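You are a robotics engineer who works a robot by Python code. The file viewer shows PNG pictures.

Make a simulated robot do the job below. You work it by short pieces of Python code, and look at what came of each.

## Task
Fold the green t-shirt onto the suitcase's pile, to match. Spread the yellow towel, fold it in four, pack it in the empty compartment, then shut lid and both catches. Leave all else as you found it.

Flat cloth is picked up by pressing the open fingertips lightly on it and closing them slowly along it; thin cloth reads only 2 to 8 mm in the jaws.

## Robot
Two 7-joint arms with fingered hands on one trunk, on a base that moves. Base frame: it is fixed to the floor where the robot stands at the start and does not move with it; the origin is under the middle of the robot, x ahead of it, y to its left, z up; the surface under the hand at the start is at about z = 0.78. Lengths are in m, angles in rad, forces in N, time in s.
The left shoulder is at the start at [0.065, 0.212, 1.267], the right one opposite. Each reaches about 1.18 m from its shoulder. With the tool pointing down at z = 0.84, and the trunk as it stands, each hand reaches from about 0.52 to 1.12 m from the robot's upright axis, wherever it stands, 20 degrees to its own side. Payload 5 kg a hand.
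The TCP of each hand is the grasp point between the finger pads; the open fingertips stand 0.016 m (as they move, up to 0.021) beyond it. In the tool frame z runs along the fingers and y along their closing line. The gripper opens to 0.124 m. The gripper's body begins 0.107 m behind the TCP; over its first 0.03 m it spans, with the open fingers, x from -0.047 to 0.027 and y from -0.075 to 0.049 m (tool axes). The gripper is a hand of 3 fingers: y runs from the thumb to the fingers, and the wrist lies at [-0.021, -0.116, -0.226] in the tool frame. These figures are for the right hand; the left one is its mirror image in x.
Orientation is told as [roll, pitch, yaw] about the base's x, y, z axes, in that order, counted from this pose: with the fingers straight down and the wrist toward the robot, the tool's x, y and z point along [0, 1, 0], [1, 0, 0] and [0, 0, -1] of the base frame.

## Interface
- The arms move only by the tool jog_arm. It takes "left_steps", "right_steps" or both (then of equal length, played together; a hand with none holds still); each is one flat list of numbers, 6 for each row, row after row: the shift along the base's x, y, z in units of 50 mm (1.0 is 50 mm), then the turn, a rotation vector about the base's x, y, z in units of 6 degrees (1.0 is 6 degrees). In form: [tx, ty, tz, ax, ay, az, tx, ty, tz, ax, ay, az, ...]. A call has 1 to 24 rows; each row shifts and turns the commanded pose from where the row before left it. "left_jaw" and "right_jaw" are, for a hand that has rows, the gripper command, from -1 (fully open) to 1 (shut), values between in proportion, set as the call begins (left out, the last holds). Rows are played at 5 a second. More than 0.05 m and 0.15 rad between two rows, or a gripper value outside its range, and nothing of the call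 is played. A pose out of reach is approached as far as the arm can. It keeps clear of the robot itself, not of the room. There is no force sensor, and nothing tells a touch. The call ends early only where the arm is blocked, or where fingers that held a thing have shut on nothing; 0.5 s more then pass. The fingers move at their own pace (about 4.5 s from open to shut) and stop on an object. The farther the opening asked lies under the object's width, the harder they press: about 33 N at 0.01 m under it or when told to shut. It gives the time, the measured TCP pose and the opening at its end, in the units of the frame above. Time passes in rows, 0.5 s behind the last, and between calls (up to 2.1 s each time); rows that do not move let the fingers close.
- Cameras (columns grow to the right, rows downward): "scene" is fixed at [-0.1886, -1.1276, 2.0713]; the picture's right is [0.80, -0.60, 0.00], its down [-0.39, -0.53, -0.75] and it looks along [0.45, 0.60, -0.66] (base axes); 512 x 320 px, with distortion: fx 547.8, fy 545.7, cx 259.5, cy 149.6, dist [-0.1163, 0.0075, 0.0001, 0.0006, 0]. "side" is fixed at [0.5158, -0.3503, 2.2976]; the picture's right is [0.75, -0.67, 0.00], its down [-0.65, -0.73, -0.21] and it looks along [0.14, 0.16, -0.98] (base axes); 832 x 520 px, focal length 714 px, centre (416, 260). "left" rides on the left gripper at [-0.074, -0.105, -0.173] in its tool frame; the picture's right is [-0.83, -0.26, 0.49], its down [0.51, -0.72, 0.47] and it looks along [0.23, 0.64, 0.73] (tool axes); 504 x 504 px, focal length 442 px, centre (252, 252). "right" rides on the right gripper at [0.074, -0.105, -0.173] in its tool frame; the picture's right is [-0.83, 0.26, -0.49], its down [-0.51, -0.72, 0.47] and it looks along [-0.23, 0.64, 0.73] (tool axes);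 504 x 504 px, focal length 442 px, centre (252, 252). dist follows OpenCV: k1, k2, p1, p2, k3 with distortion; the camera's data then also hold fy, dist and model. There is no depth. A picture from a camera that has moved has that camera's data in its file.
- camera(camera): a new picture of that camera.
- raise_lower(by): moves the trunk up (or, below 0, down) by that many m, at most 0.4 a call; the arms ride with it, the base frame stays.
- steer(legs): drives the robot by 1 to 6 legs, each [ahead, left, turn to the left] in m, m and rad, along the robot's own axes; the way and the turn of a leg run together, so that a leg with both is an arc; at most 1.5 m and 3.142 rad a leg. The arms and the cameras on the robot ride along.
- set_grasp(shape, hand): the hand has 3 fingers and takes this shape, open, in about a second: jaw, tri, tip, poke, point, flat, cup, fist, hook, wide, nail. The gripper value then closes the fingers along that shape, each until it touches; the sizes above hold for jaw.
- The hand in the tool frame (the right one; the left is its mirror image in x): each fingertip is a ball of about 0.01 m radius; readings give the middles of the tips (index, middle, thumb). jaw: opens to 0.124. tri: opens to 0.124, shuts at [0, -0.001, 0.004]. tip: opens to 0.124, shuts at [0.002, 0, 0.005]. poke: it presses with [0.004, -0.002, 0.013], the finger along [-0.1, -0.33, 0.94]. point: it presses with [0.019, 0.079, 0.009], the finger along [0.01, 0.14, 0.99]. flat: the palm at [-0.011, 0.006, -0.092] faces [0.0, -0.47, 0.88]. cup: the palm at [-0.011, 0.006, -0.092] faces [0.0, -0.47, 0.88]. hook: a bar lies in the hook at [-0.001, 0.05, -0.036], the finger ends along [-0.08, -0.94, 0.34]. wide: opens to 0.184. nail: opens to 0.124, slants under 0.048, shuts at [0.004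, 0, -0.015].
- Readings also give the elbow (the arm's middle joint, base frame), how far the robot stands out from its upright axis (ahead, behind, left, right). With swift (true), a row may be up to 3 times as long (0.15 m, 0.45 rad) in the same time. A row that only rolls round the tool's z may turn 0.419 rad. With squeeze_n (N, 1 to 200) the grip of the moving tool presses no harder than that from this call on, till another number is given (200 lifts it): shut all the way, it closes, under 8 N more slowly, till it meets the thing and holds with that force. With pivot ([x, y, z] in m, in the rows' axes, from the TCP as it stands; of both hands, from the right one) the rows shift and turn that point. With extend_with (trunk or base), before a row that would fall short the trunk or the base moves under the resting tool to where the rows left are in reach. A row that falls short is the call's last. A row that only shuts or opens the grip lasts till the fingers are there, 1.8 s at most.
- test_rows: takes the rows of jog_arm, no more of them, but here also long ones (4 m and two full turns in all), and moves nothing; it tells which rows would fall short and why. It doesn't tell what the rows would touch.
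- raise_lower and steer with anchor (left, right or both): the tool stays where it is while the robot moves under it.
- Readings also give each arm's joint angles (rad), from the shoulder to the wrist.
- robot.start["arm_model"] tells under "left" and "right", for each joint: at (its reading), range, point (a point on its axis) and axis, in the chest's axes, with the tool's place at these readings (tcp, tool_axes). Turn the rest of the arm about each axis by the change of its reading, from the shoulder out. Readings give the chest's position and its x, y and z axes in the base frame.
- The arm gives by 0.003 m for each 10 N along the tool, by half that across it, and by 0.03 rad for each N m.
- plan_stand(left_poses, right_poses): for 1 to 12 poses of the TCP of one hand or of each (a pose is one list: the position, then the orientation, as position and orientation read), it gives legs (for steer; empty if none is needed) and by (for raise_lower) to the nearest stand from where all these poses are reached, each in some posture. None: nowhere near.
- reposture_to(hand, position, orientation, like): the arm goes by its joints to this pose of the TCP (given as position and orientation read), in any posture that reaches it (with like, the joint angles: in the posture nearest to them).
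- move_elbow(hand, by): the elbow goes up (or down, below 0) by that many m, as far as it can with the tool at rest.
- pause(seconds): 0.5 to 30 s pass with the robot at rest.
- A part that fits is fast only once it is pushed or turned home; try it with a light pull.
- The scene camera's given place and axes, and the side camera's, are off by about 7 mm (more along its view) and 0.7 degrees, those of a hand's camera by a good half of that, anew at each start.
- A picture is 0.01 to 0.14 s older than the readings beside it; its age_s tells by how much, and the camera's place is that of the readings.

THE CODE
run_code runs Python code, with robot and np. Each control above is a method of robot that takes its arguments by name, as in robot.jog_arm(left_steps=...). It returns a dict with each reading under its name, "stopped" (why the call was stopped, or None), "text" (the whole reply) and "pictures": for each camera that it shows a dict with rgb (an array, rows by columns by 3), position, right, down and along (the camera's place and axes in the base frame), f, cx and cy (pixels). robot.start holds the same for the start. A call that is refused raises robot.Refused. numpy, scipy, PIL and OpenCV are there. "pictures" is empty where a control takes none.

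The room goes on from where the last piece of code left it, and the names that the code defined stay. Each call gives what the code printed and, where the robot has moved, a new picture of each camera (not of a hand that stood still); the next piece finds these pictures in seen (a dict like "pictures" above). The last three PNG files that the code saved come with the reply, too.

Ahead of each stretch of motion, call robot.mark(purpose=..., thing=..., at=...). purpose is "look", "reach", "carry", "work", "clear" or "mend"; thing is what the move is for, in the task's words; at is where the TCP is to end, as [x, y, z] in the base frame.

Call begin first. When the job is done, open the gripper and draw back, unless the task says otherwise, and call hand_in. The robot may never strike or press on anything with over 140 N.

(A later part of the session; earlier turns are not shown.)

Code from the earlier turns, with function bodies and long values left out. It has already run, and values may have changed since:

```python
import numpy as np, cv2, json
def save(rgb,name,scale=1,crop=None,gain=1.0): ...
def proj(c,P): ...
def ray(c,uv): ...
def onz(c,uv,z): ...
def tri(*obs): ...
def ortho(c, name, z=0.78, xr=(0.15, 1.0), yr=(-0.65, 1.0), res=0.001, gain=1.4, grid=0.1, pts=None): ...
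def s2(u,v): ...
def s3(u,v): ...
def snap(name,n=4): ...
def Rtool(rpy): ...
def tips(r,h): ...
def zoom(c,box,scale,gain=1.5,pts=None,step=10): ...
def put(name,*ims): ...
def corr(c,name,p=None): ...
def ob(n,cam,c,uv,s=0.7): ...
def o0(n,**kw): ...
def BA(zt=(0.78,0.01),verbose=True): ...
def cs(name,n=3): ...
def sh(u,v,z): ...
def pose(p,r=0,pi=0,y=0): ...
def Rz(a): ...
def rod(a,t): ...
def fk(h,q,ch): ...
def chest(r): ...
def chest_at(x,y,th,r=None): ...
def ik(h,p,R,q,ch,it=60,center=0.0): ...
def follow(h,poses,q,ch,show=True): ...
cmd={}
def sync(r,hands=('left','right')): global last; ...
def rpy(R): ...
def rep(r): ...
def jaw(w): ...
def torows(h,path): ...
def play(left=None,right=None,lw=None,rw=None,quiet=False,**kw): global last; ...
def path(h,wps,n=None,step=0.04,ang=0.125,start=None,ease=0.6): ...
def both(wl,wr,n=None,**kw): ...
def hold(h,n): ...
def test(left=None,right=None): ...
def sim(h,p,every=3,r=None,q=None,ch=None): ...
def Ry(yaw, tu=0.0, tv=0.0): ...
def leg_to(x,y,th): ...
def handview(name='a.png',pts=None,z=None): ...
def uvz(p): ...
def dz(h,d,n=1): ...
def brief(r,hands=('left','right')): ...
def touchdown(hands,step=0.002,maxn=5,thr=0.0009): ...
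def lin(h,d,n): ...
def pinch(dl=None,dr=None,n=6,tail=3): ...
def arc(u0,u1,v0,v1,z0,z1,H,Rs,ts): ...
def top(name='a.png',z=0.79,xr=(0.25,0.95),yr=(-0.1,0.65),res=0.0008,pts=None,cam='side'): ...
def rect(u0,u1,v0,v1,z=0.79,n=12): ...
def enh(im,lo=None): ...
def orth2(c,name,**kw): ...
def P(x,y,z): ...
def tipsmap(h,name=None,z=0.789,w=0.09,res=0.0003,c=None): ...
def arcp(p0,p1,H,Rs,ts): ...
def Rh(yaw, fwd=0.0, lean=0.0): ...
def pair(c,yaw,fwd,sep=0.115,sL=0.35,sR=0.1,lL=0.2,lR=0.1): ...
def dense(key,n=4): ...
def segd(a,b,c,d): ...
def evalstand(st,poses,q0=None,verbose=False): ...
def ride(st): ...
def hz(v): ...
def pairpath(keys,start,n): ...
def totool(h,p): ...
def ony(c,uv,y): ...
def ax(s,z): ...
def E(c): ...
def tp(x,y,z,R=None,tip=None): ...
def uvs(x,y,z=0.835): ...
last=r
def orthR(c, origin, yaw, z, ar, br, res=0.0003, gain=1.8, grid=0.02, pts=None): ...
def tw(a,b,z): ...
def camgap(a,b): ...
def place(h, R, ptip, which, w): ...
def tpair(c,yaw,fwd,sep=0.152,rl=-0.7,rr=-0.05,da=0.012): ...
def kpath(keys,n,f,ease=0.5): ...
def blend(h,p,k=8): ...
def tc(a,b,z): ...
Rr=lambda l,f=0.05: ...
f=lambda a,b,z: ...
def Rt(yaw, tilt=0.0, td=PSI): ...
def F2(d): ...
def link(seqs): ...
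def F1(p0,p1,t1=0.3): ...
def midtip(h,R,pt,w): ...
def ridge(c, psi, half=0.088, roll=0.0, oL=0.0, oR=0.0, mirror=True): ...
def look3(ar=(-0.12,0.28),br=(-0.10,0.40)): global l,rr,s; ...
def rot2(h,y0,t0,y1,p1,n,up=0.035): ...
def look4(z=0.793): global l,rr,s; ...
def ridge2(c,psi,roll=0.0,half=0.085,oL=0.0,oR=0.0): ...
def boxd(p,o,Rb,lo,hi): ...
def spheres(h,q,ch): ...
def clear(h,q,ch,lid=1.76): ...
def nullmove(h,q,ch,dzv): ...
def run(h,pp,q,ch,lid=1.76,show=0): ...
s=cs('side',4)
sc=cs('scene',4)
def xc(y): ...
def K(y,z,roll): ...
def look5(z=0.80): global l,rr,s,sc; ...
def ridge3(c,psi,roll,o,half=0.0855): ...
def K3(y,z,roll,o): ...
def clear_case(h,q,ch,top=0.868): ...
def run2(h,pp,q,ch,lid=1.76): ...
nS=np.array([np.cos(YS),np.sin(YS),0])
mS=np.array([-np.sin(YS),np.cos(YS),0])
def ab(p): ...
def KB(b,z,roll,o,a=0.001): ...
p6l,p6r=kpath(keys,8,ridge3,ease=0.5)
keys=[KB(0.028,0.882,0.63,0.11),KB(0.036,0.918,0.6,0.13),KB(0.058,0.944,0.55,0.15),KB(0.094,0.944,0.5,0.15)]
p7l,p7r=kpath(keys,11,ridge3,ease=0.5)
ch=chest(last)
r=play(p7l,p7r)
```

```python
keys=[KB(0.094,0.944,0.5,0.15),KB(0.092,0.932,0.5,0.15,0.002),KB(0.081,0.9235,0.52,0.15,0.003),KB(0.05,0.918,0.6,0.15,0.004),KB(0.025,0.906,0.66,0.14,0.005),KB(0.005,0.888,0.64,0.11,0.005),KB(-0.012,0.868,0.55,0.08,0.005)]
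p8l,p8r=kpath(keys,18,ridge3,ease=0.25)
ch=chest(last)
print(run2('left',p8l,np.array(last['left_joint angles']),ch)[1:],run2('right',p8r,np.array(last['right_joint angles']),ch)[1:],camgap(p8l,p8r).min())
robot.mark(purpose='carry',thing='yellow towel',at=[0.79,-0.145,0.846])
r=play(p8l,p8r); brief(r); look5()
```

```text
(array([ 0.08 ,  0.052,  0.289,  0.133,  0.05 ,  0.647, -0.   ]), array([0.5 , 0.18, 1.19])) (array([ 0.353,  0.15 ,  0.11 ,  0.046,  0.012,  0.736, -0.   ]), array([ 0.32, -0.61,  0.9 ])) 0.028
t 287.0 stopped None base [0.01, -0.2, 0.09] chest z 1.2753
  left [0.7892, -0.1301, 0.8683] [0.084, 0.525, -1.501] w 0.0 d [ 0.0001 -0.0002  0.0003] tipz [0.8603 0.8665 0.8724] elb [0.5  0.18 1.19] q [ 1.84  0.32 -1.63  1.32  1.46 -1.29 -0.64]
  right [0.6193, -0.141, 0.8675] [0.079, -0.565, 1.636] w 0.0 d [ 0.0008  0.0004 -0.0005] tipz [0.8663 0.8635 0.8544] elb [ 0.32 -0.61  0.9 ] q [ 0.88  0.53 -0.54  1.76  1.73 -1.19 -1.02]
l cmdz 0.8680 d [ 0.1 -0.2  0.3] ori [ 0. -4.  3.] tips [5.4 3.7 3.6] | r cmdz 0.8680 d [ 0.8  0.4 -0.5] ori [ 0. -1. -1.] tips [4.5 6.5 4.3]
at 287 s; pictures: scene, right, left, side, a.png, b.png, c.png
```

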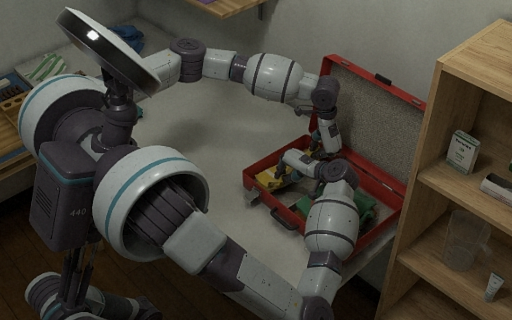

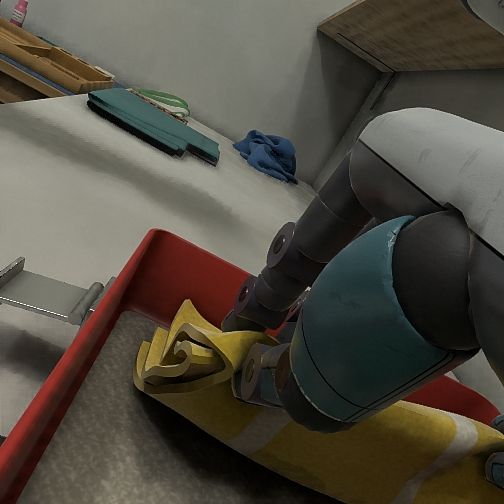

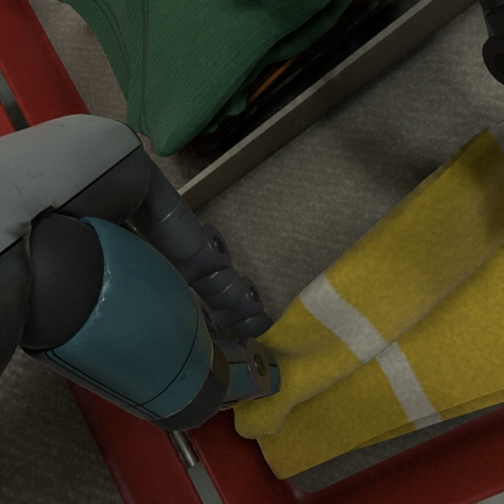

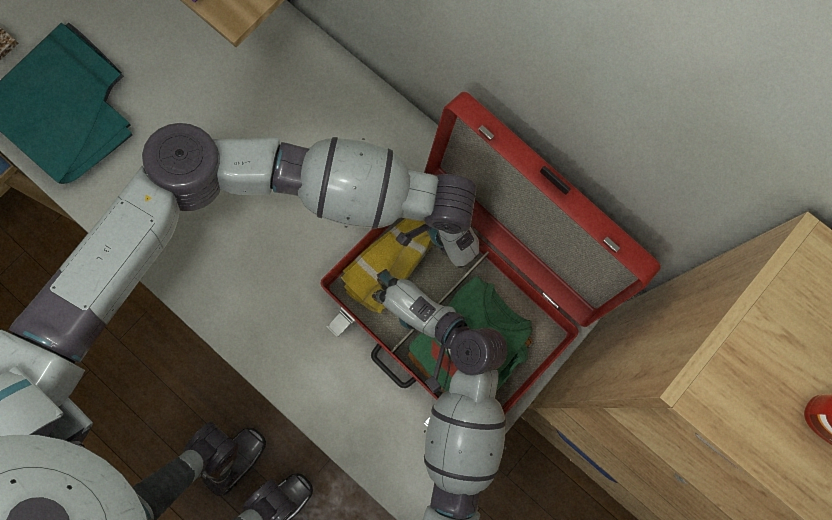

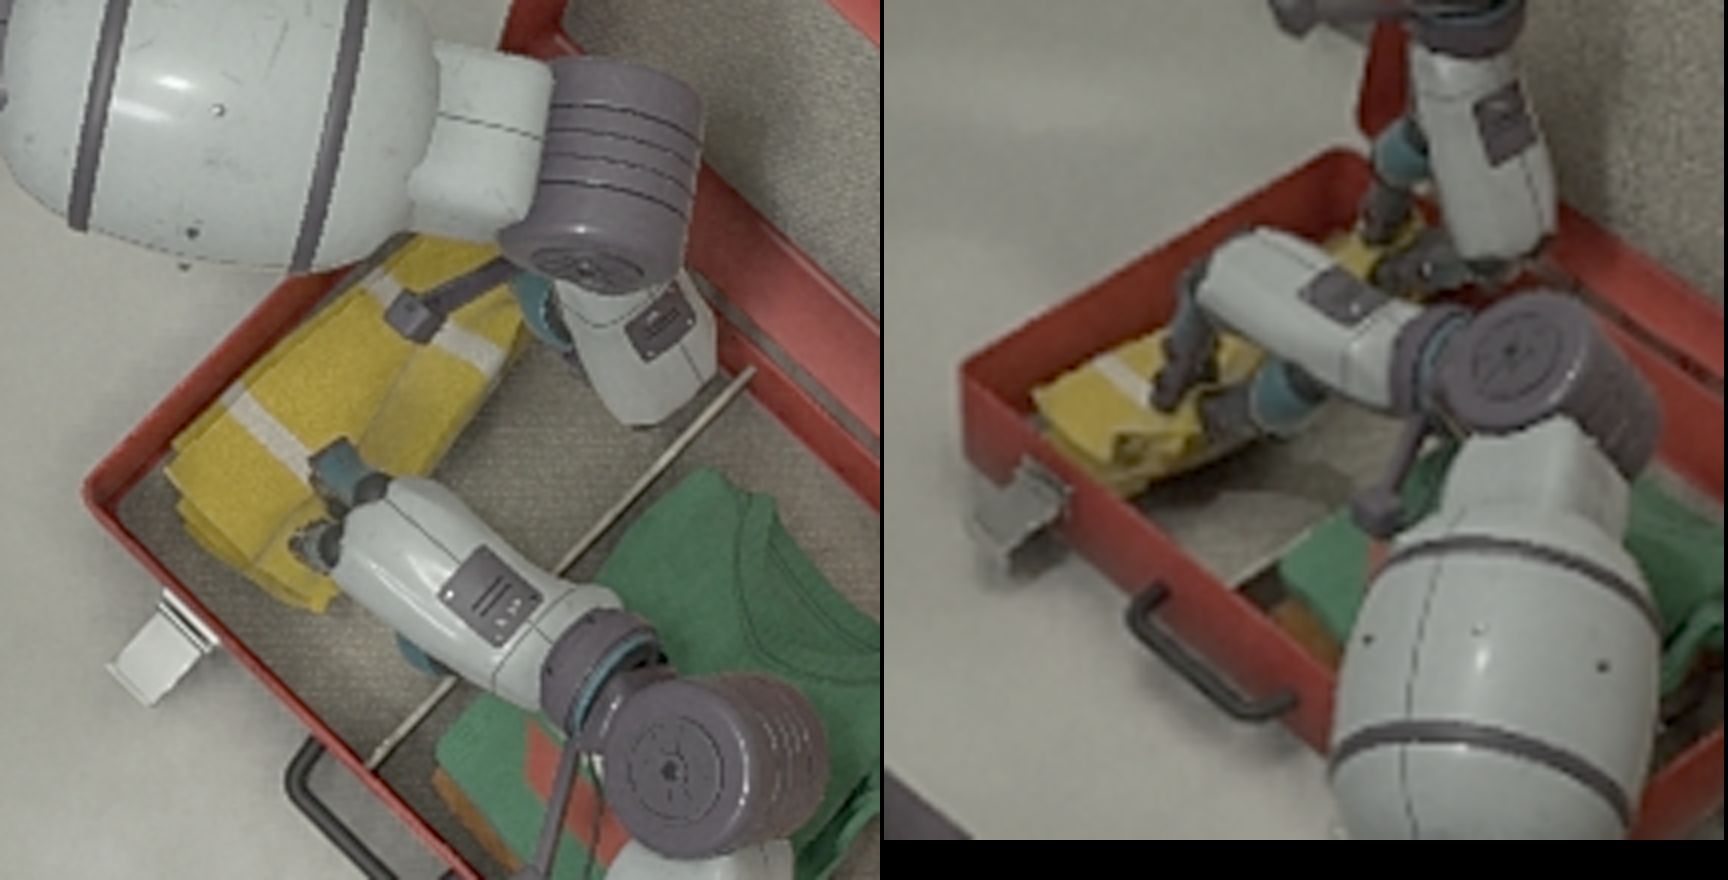

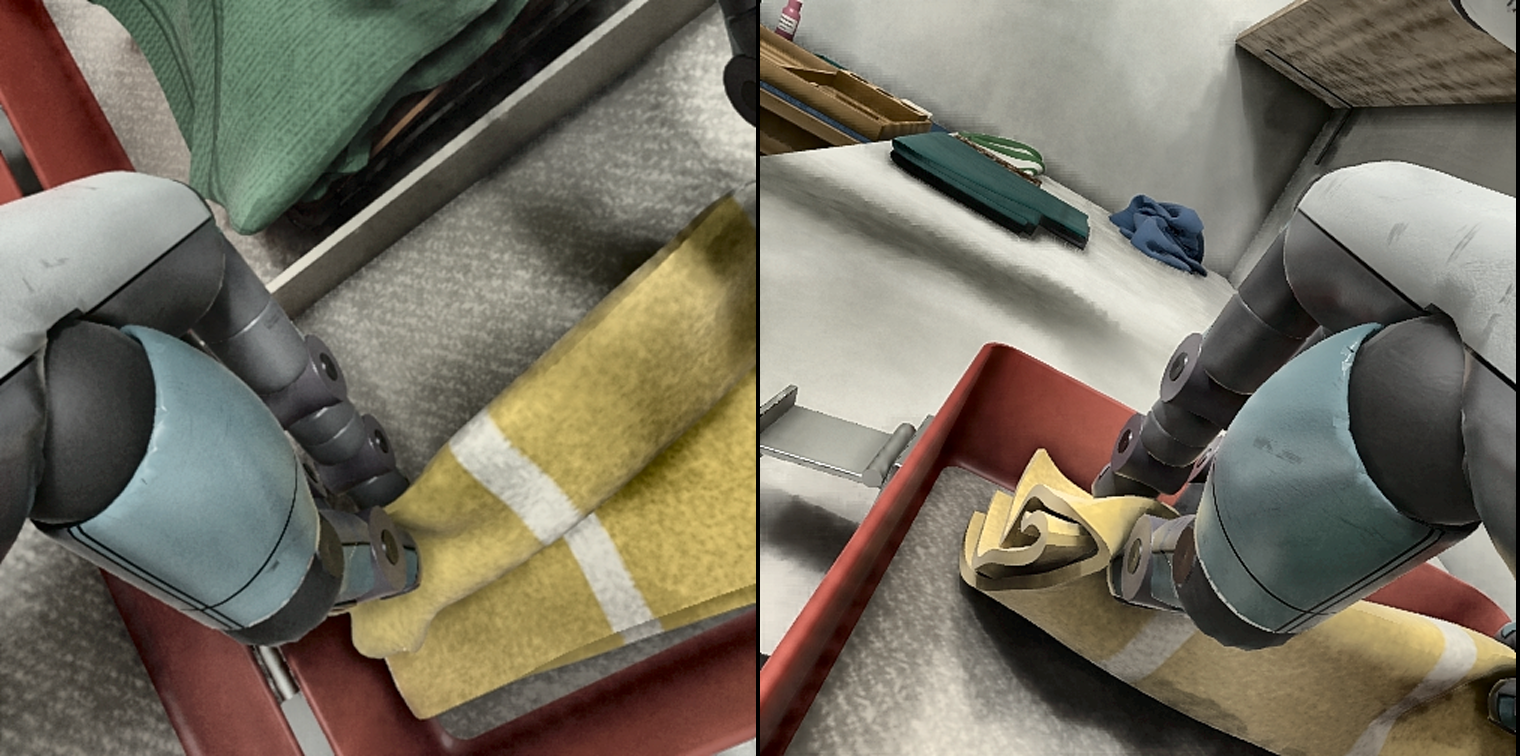

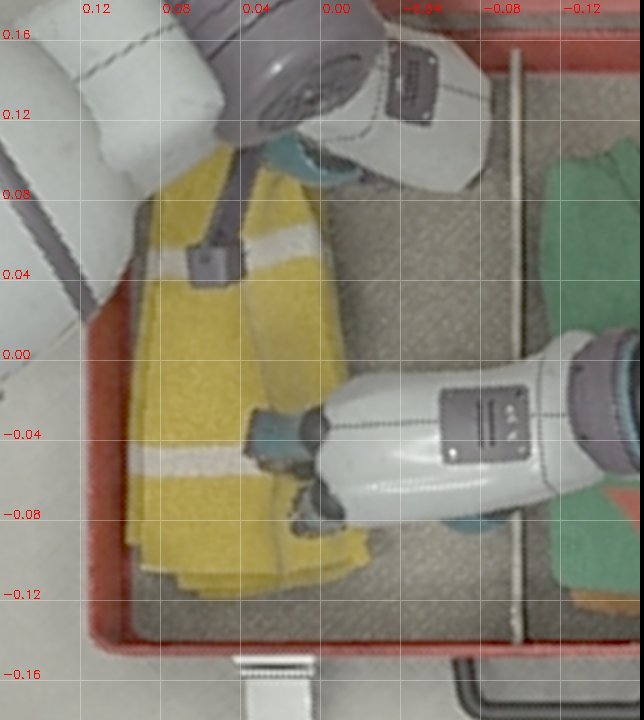

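```python
keys=[KB(-0.012,0.868,0.55,0.08,0.005),KB(-0.026,0.853,0.45,0.05,0.004),KB(-0.036,0.841,0.36,0.03,0.003)]
p9l,p9r=kpath(keys,6,ridge3,ease=0.5)
ch=chest(last)
print(run2('left',p9l,np.array(last['left_joint angles']),ch)[1:],run2('right',p9r,np.array(last['right_joint angles']),ch)[1:],camgap(p9l,p9r).min())
r=play(p9l,p9r); brief(r); look5()
```

```text
(array([ 0.143,  0.037,  0.282,  0.118,  0.035,  0.726, -0.   ]), array([0.49, 0.19, 1.16])) (array([ 0.484,  0.163,  0.111,  0.068,  0.018,  0.702, -0.   ]), array([ 0.33, -0.63,  0.92])) 0.045
t 288.6 stopped None base [0.01, -0.2, 0.09] chest z 1.2753
  left [0.7891, -0.153, 0.8415] [0.03, 0.333, -1.501] w 0.0 d [0.0004 0.001  0.0005] tipz [0.8344 0.8386 0.8428] elb [0.49 0.19 1.15] q [ 1.75  0.35 -1.54  1.28  1.54 -1.19 -0.71]
  right [0.6185, -0.1659, 0.8407] [0.032, -0.379, 1.637] w 0.0 d [ 0.0004 -0.0005 -0.0003] tipz [0.8382 0.8369 0.8303] elb [ 0.33 -0.63  0.92] q [ 0.9   0.59 -0.6   1.81  1.58 -1.2  -0.93]
l cmdz 0.8410 d [0.4 1.  0.5] ori [-2. -0.  4.] tips [5.4 3.7 3.6] | r cmdz 0.8410 d [ 0.4 -0.5 -0.3] ori [4. 2. 0.] tips [4.5 5.5 4.3]
at 289 s; pictures: scene, right, left, side, a.png, b.png, c.png
```

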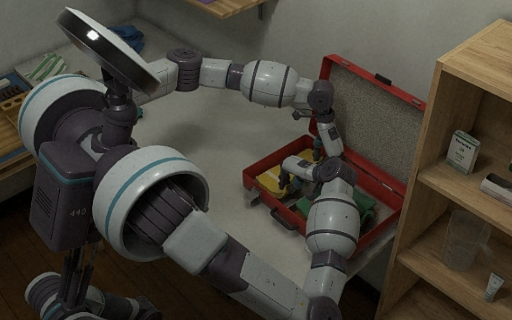

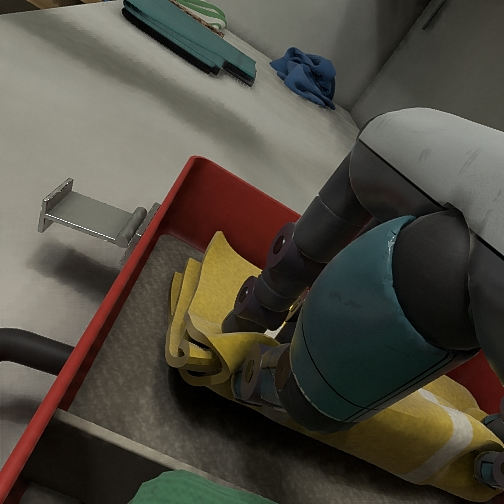

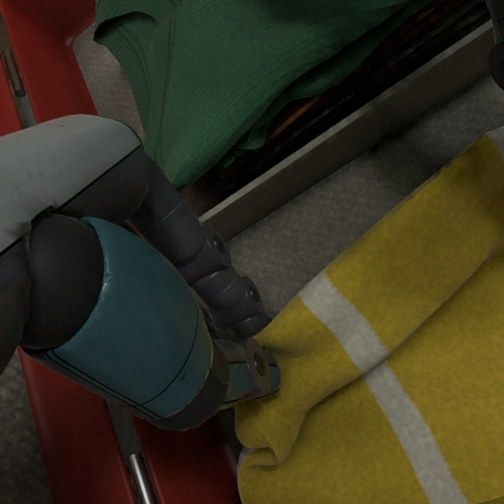

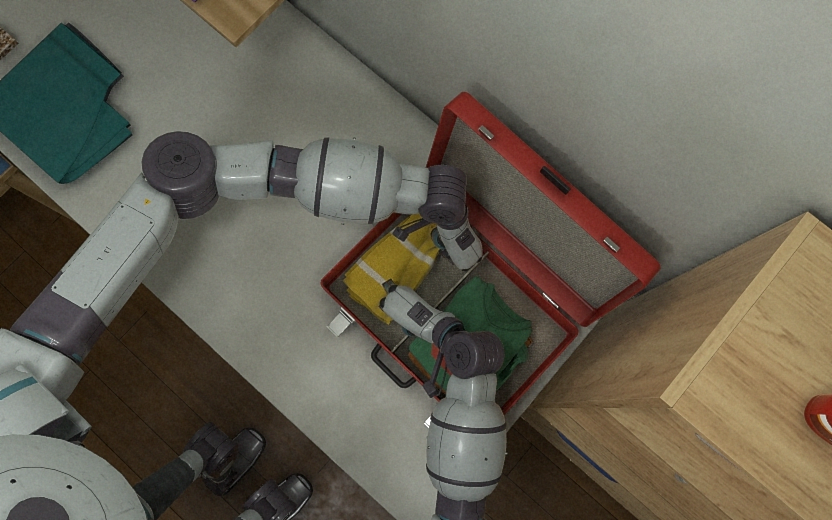

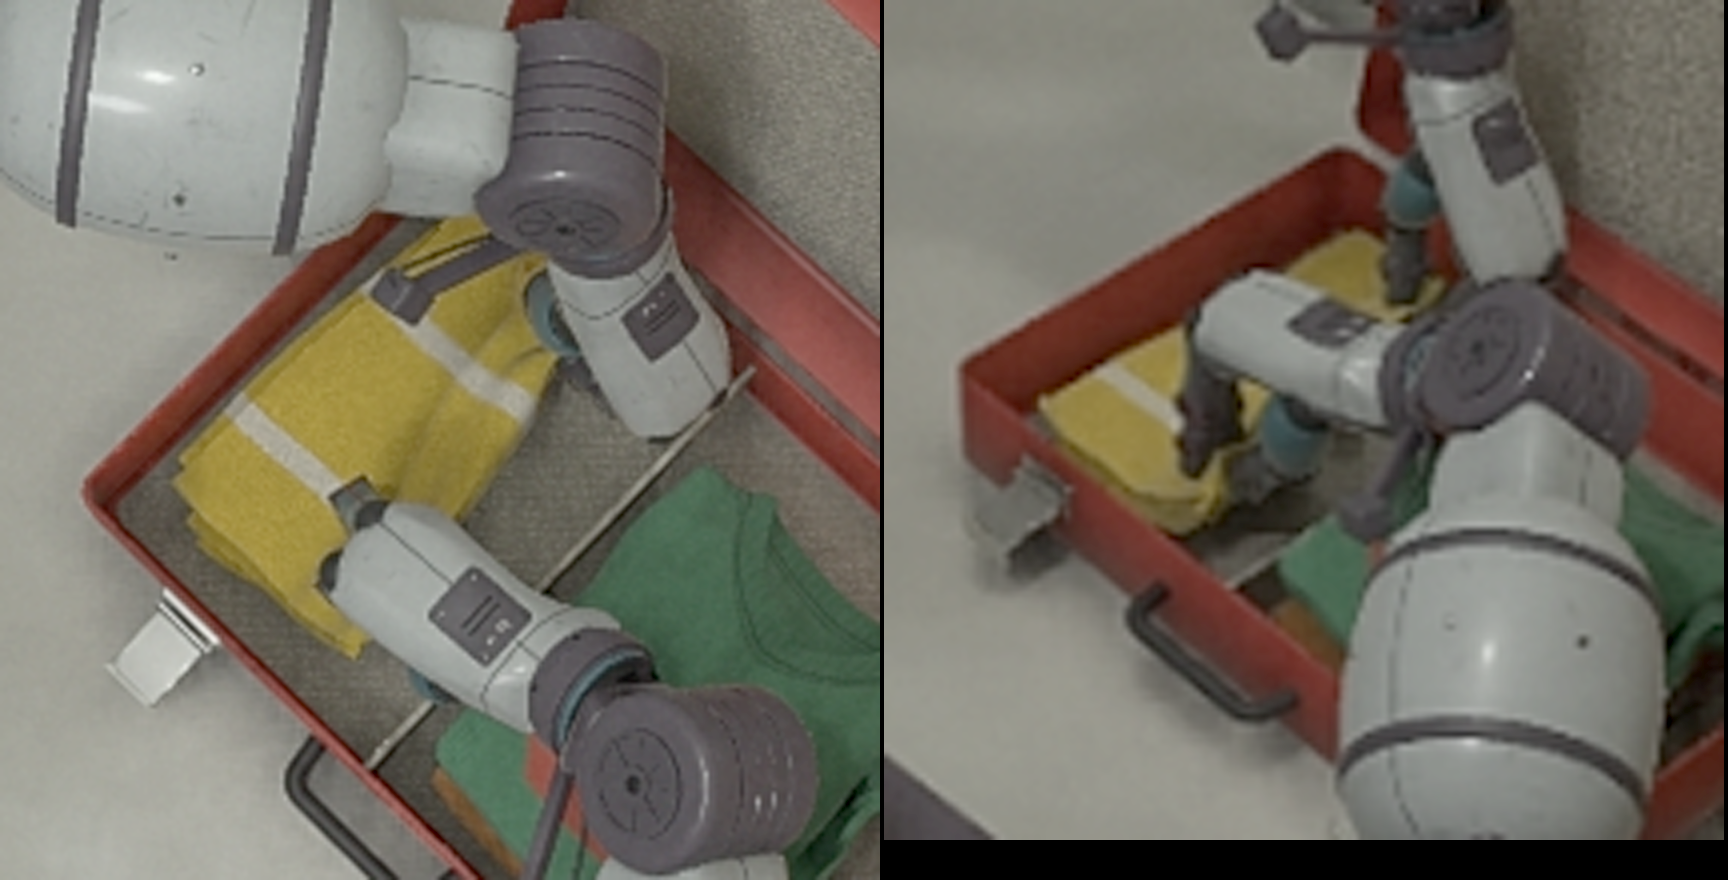

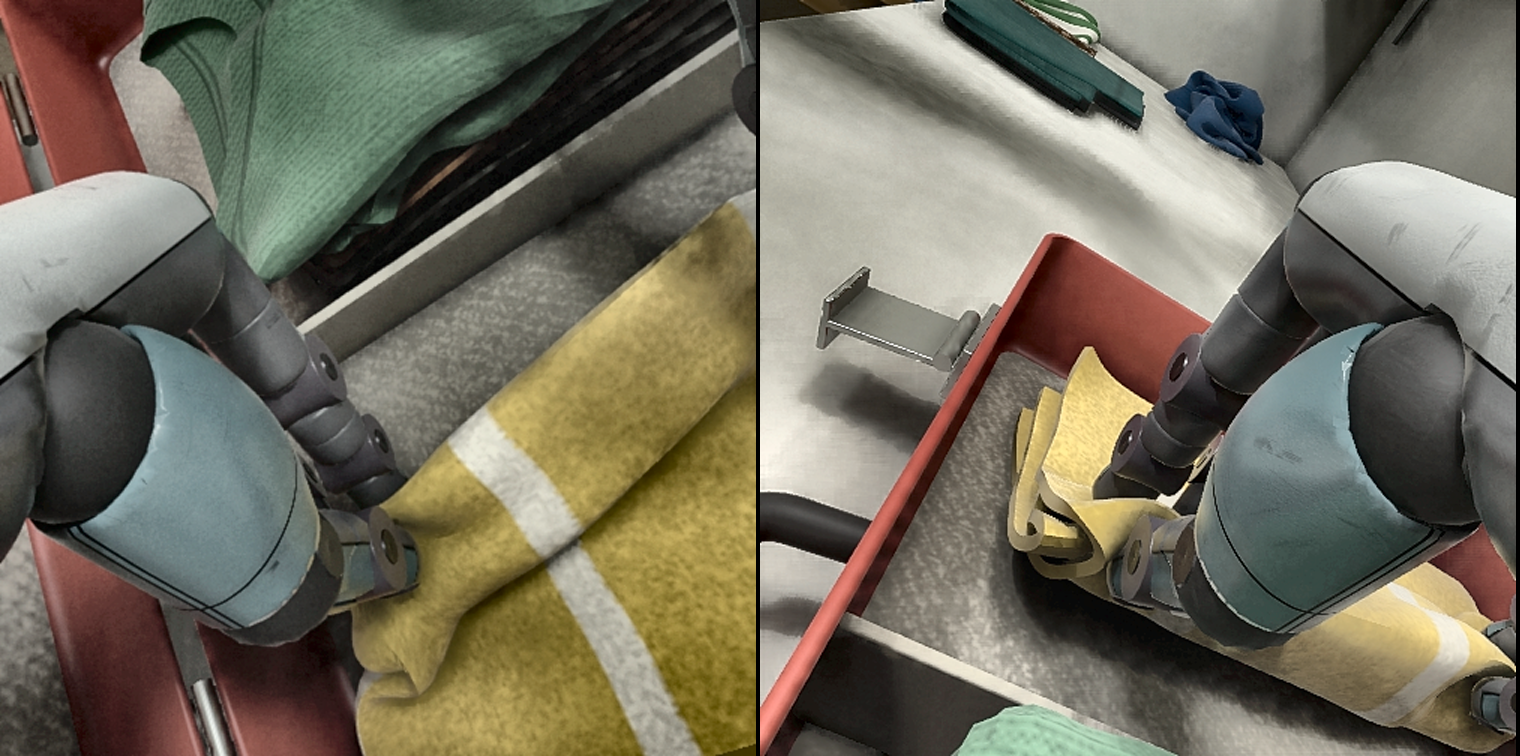

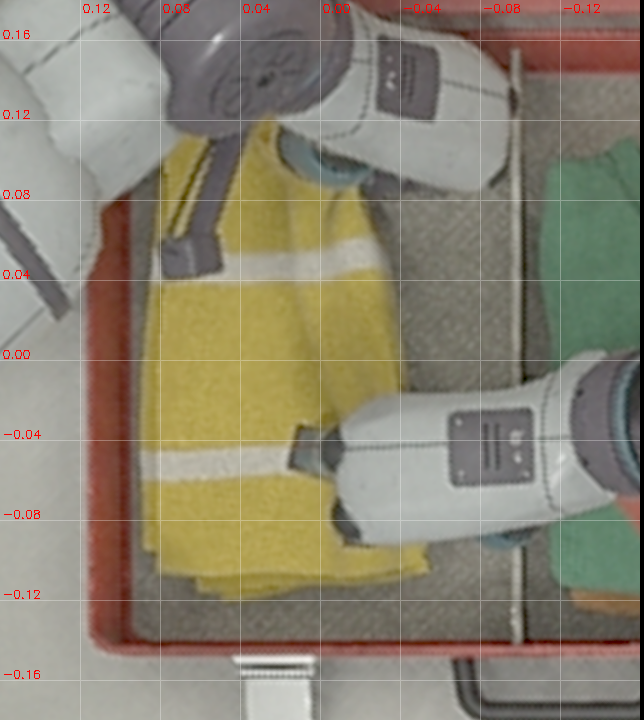

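```python
r=play(lin('left',-0.017*mS+np.array([0,0,0.002]),3),lin('right',-0.004*mS,3),quiet=True); brief(r)
robot.mark(purpose='clear',thing='yellow towel',at=[float(v) for v in cmd['left'][0]+[0,-0.02,0.07]])
d1=np.array([0,0,0.012])-0.002*mS; d2=np.array([0,0,0.065])-0.028*mS
pl=lin('left',d1,6); pr=lin('right',d1,6)
pl+=path('left',[(cmd['left'][0]+d2,cmd['left'][1])],5,start=pl[-1]); pr+=path('right',[(cmd['right'][0]+d2,cmd['right'][1])],5,start=pr[-1])
ch=chest(last)
print(run2('left',pl,np.array(last['left_joint angles']),ch)[1:],run2('right',pr,np.array(last['right_joint angles']),ch)[1:])
r=play(pl,pr,lw=0.03,rw=0.03); brief(r); look5()
```

```text
l cmdz 0.8430 d [0.6 0.7 0.9] ori [ 0. -0.  4.] tips [5.4 3.7 3.6] | r cmdz 0.8410 d [ 0.1  0.2 -0.1] ori [6. 3. 1.] tips [4.5 5.5 4.3]
(array([ 0.145,  0.038,  0.237,  0.122,  0.039,  0.684, -0.   ]), array([0.5 , 0.16, 1.19])) (array([ 0.495,  0.177,  0.096,  0.092,  0.035,  0.635, -0.   ]), array([ 0.34, -0.66,  0.94]))
t 292.3 stopped None base [0.01, -0.1999, 0.09] chest z 1.2749
  left [0.7916, -0.1988, 0.9086] [0.031, 0.333, -1.502] w 0.0325 d [-0.0001  0.0001  0.0006] tipz [0.8955 0.897  0.9143] elb [0.5  0.16 1.19] q [ 1.84  0.28 -1.53  1.28  1.58 -1.24 -0.64]
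  right [0.62, -0.1966, 0.9067] [0.031, -0.379, 1.637] w 0.0311 d [-0.0002  0.0008  0.0007] tipz [0.9119 0.9118 0.8934] elb [ 0.34 -0.66  0.94] q [ 0.95  0.66 -0.56  1.88  1.65 -1.24 -0.86]
l cmdz 0.9080 d [-0.1  0.1  0.6] ori [-2. -1.  2.] tips [4.9 4.2 3. ] | r cmdz 0.9060 d [-0.2  0.8  0.7] ori [ 4.  1. -0.] tips [4.8 3.7 3.9]
at 292 s; pictures: scene, right, left, side, a.png, b.png, c.png
```

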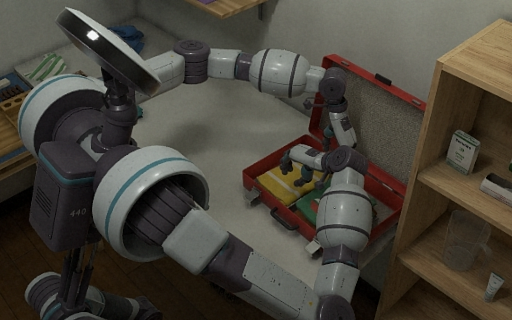

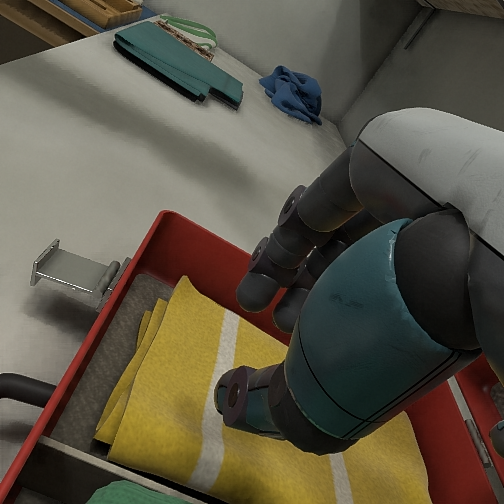

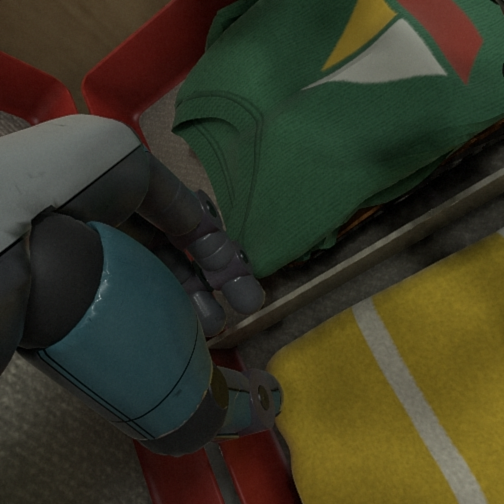

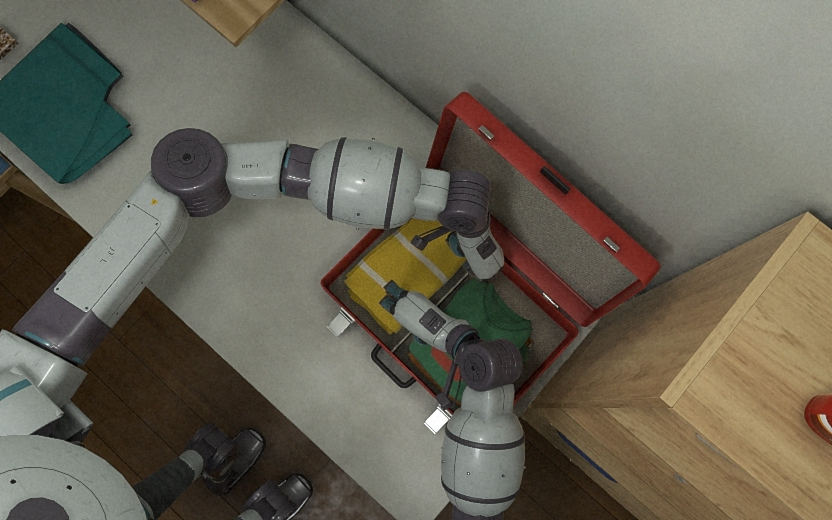

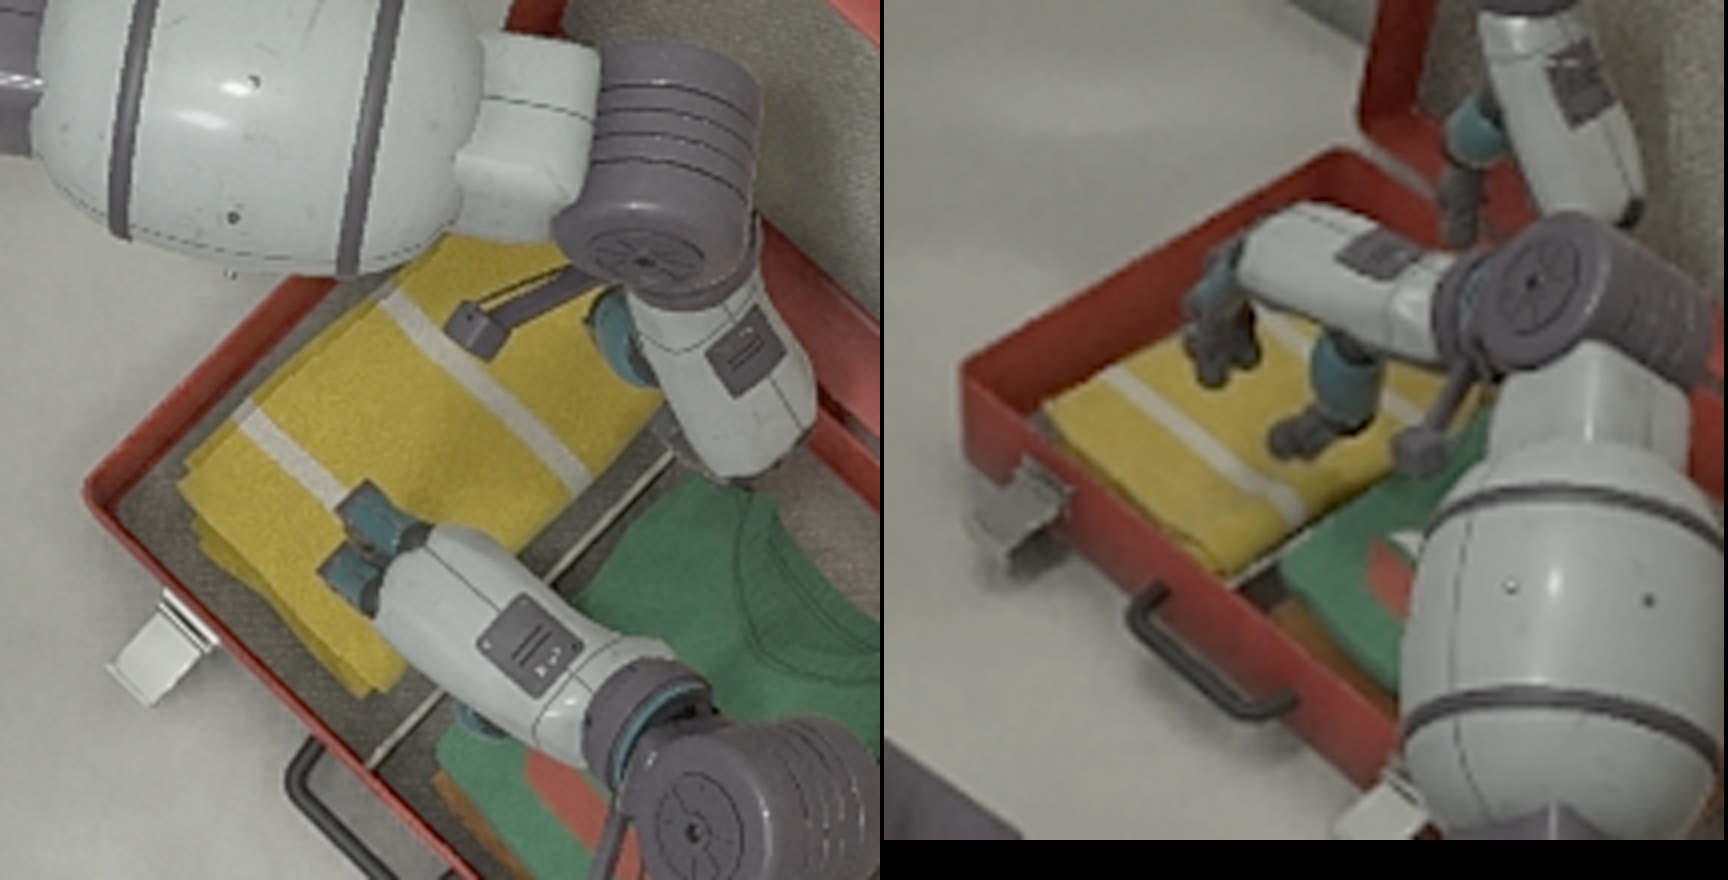

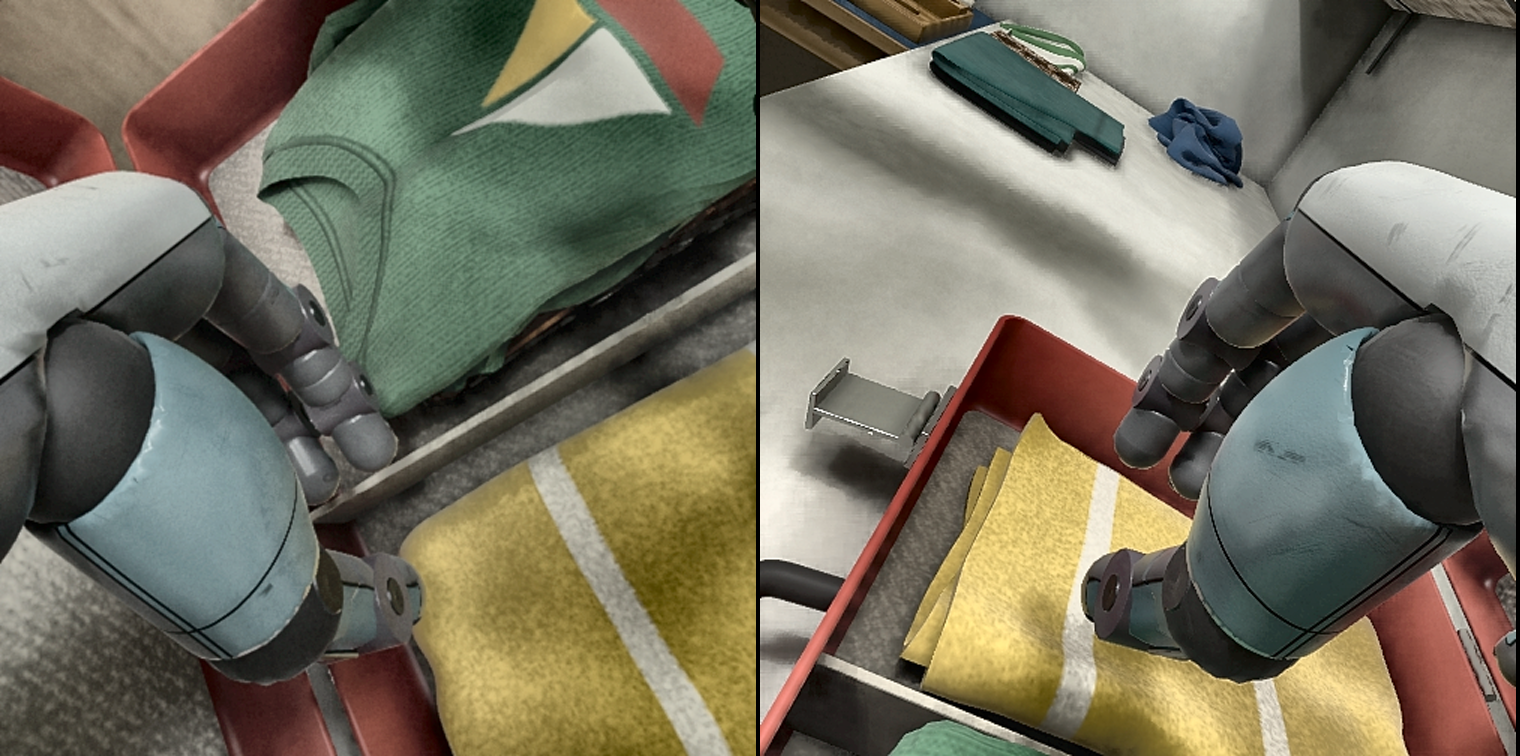

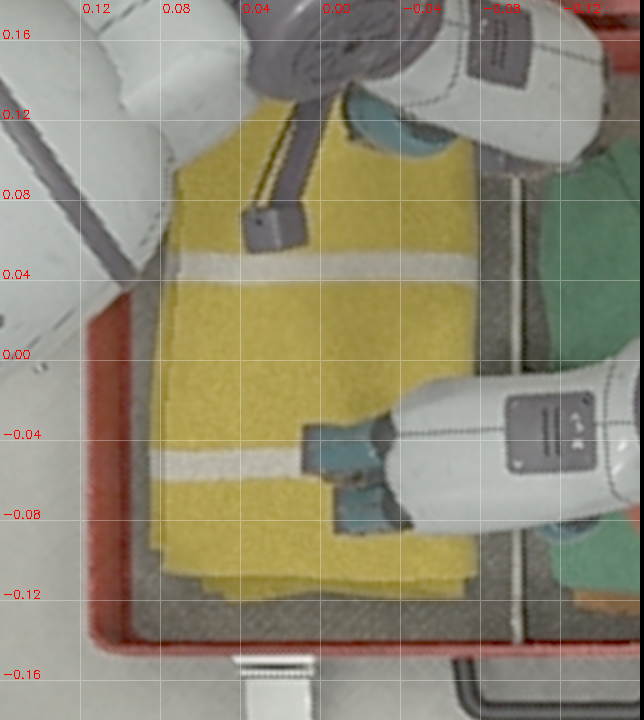

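```python
s=cs('side',12); sc=cs('scene',12)
put('a.png',zoom(s,(440,80,680,320),4,step=20))
put('b.png',zoom(sc,(315,48,435,128),10,step=10))
put('c.png',zoom(s,(530,158,580,204),12,step=10),zoom(sc,(368,66,400,92),20,step=5))
```

```text
at 292 s; pictures: a.png, b.png, c.png
```

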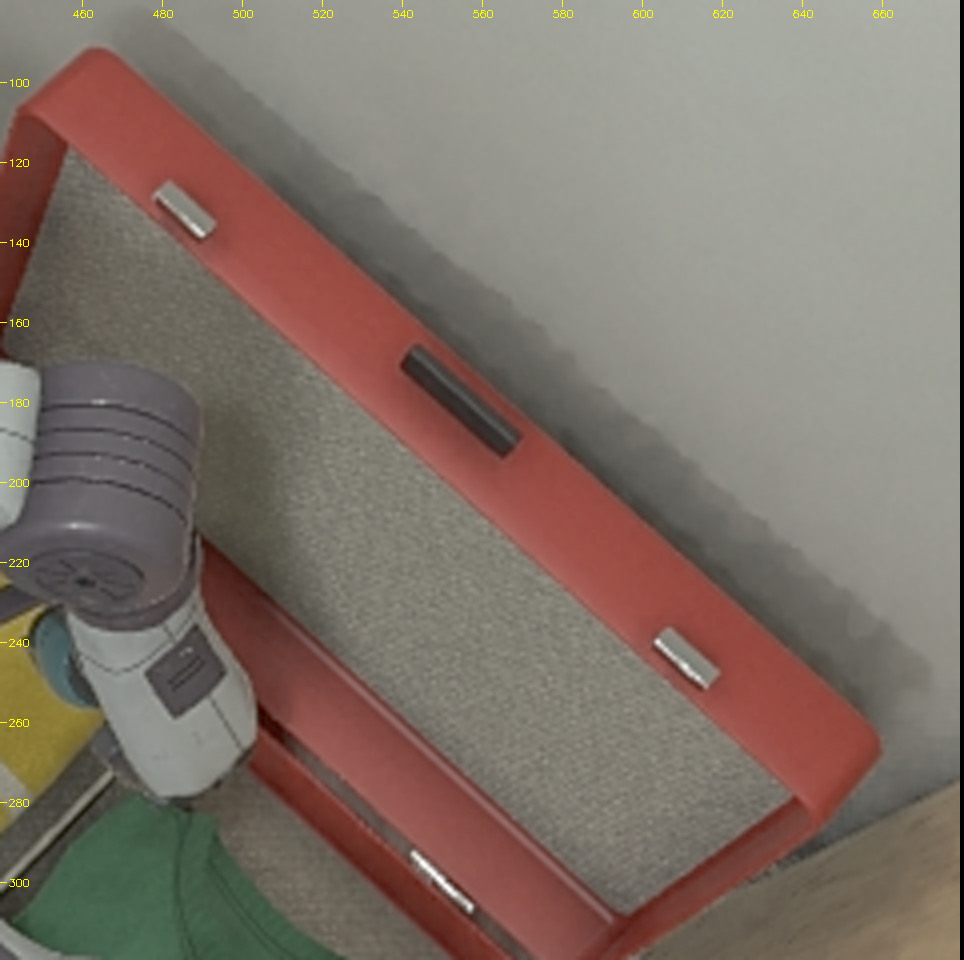

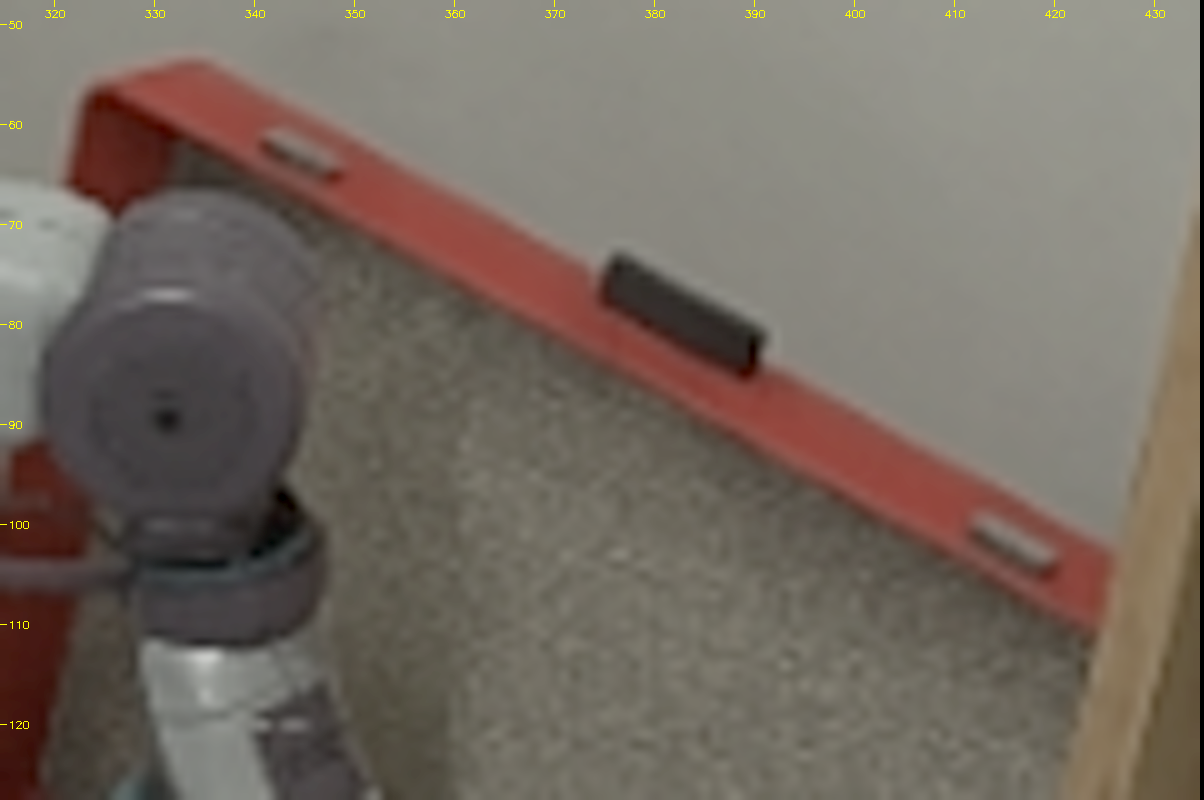

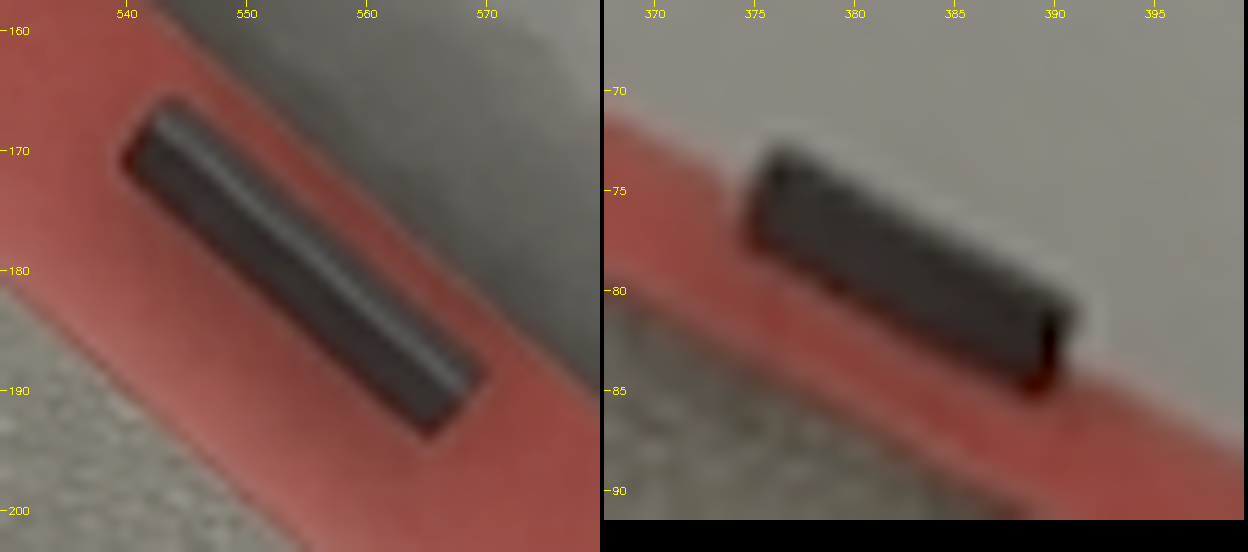

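```python
HG=np.array([0.863,-0.235,0.852])
def hf(p): d=p-HG; a,b,z=d@nS,d@mS,d[2]; return np.round([a,b,z],4),round(np.hypot(a,z),4),round(np.degrees(np.arctan2(z,-a)),1)
for nm,obs in(('tab base L',[(s,(539.3,170.8)),(sc,(374.6,77.6))]),('tab base R',[(s,(565.2,194)),(sc,(389.3,85.6))]),('tab top back L',[(s,(544,165.2)),(sc,(376.5,72.3))]),('tab top back R',[(s,(570,188.6)),(sc,(391.2,80.8))]),
  ('keeper L',[(s,(485.5,131.5)),(sc,(344.8,62.7))]),('keeper R',[(s,(611,244)),(sc,(416,101.6))]),('rim corner L',[(s,(445.5,105.5)),(sc,(324,56.5))]),('shell corner L',[(s,(464,91)),(sc,(334.2,53.3))])):
    p,e=tri(*obs); print(nm,np.round(p,4),hf(p),np.round(e,4))
l=cs('left',5); rr=cs('right',5)
put('a.png',zoom(E(rr),(10,220,150,330),8,gain=1.2,step=10))
put('b.png',zoom(s,(318,298,368,345),12,step=5),zoom(s,(415,395,465,442),12,step=5))
put('c.png',zoom(sc,(238,180,268,210),20,step=5),zoom(sc,(298,232,328,262),20,step=5))
```

```text
tab base L [ 0.9395 -0.2004  1.1485] (array([0.0786, 0.0294, 0.2965]), np.float64(0.3068), np.float64(104.9)) [0.0004 0.0004]
tab base R [ 0.9432 -0.2586  1.1487] (array([ 0.0784, -0.029 ,  0.2967]), np.float64(0.3069), np.float64(104.8)) [0.0003 0.0003]
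tab top back L [ 0.9453 -0.2005  1.1658] (array([0.0845, 0.0289, 0.3138]), np.float64(0.325), np.float64(105.1)) [0.0001 0.0001]
tab top back R [ 0.9498 -0.2582  1.1634] (array([ 0.0851, -0.0289,  0.3114]), np.float64(0.3228), np.float64(105.3)) [0.0002 0.0002]
keeper L [ 0.9173 -0.0898  1.1559] (array([0.0639, 0.1412, 0.3039]), np.float64(0.3106), np.float64(101.9)) [0.0002 0.0002]
keeper R [ 0.9358 -0.3701  1.1563] (array([ 0.0636, -0.1397,  0.3043]), np.float64(0.3109), np.float64(101.8)) [0.0004 0.0004]
rim corner L [ 0.9033 -0.0066  1.1439] (array([0.0555, 0.2252, 0.2919]), np.float64(0.2971), np.float64(100.8)) [0.0009 0.0009]
shell corner L [ 0.947  -0.0078  1.1411] (array([0.099 , 0.2211, 0.2891]), np.float64(0.3056), np.float64(108.9)) [0.0016 0.0016]
at 292 s; pictures: a.png, b.png, c.png
```

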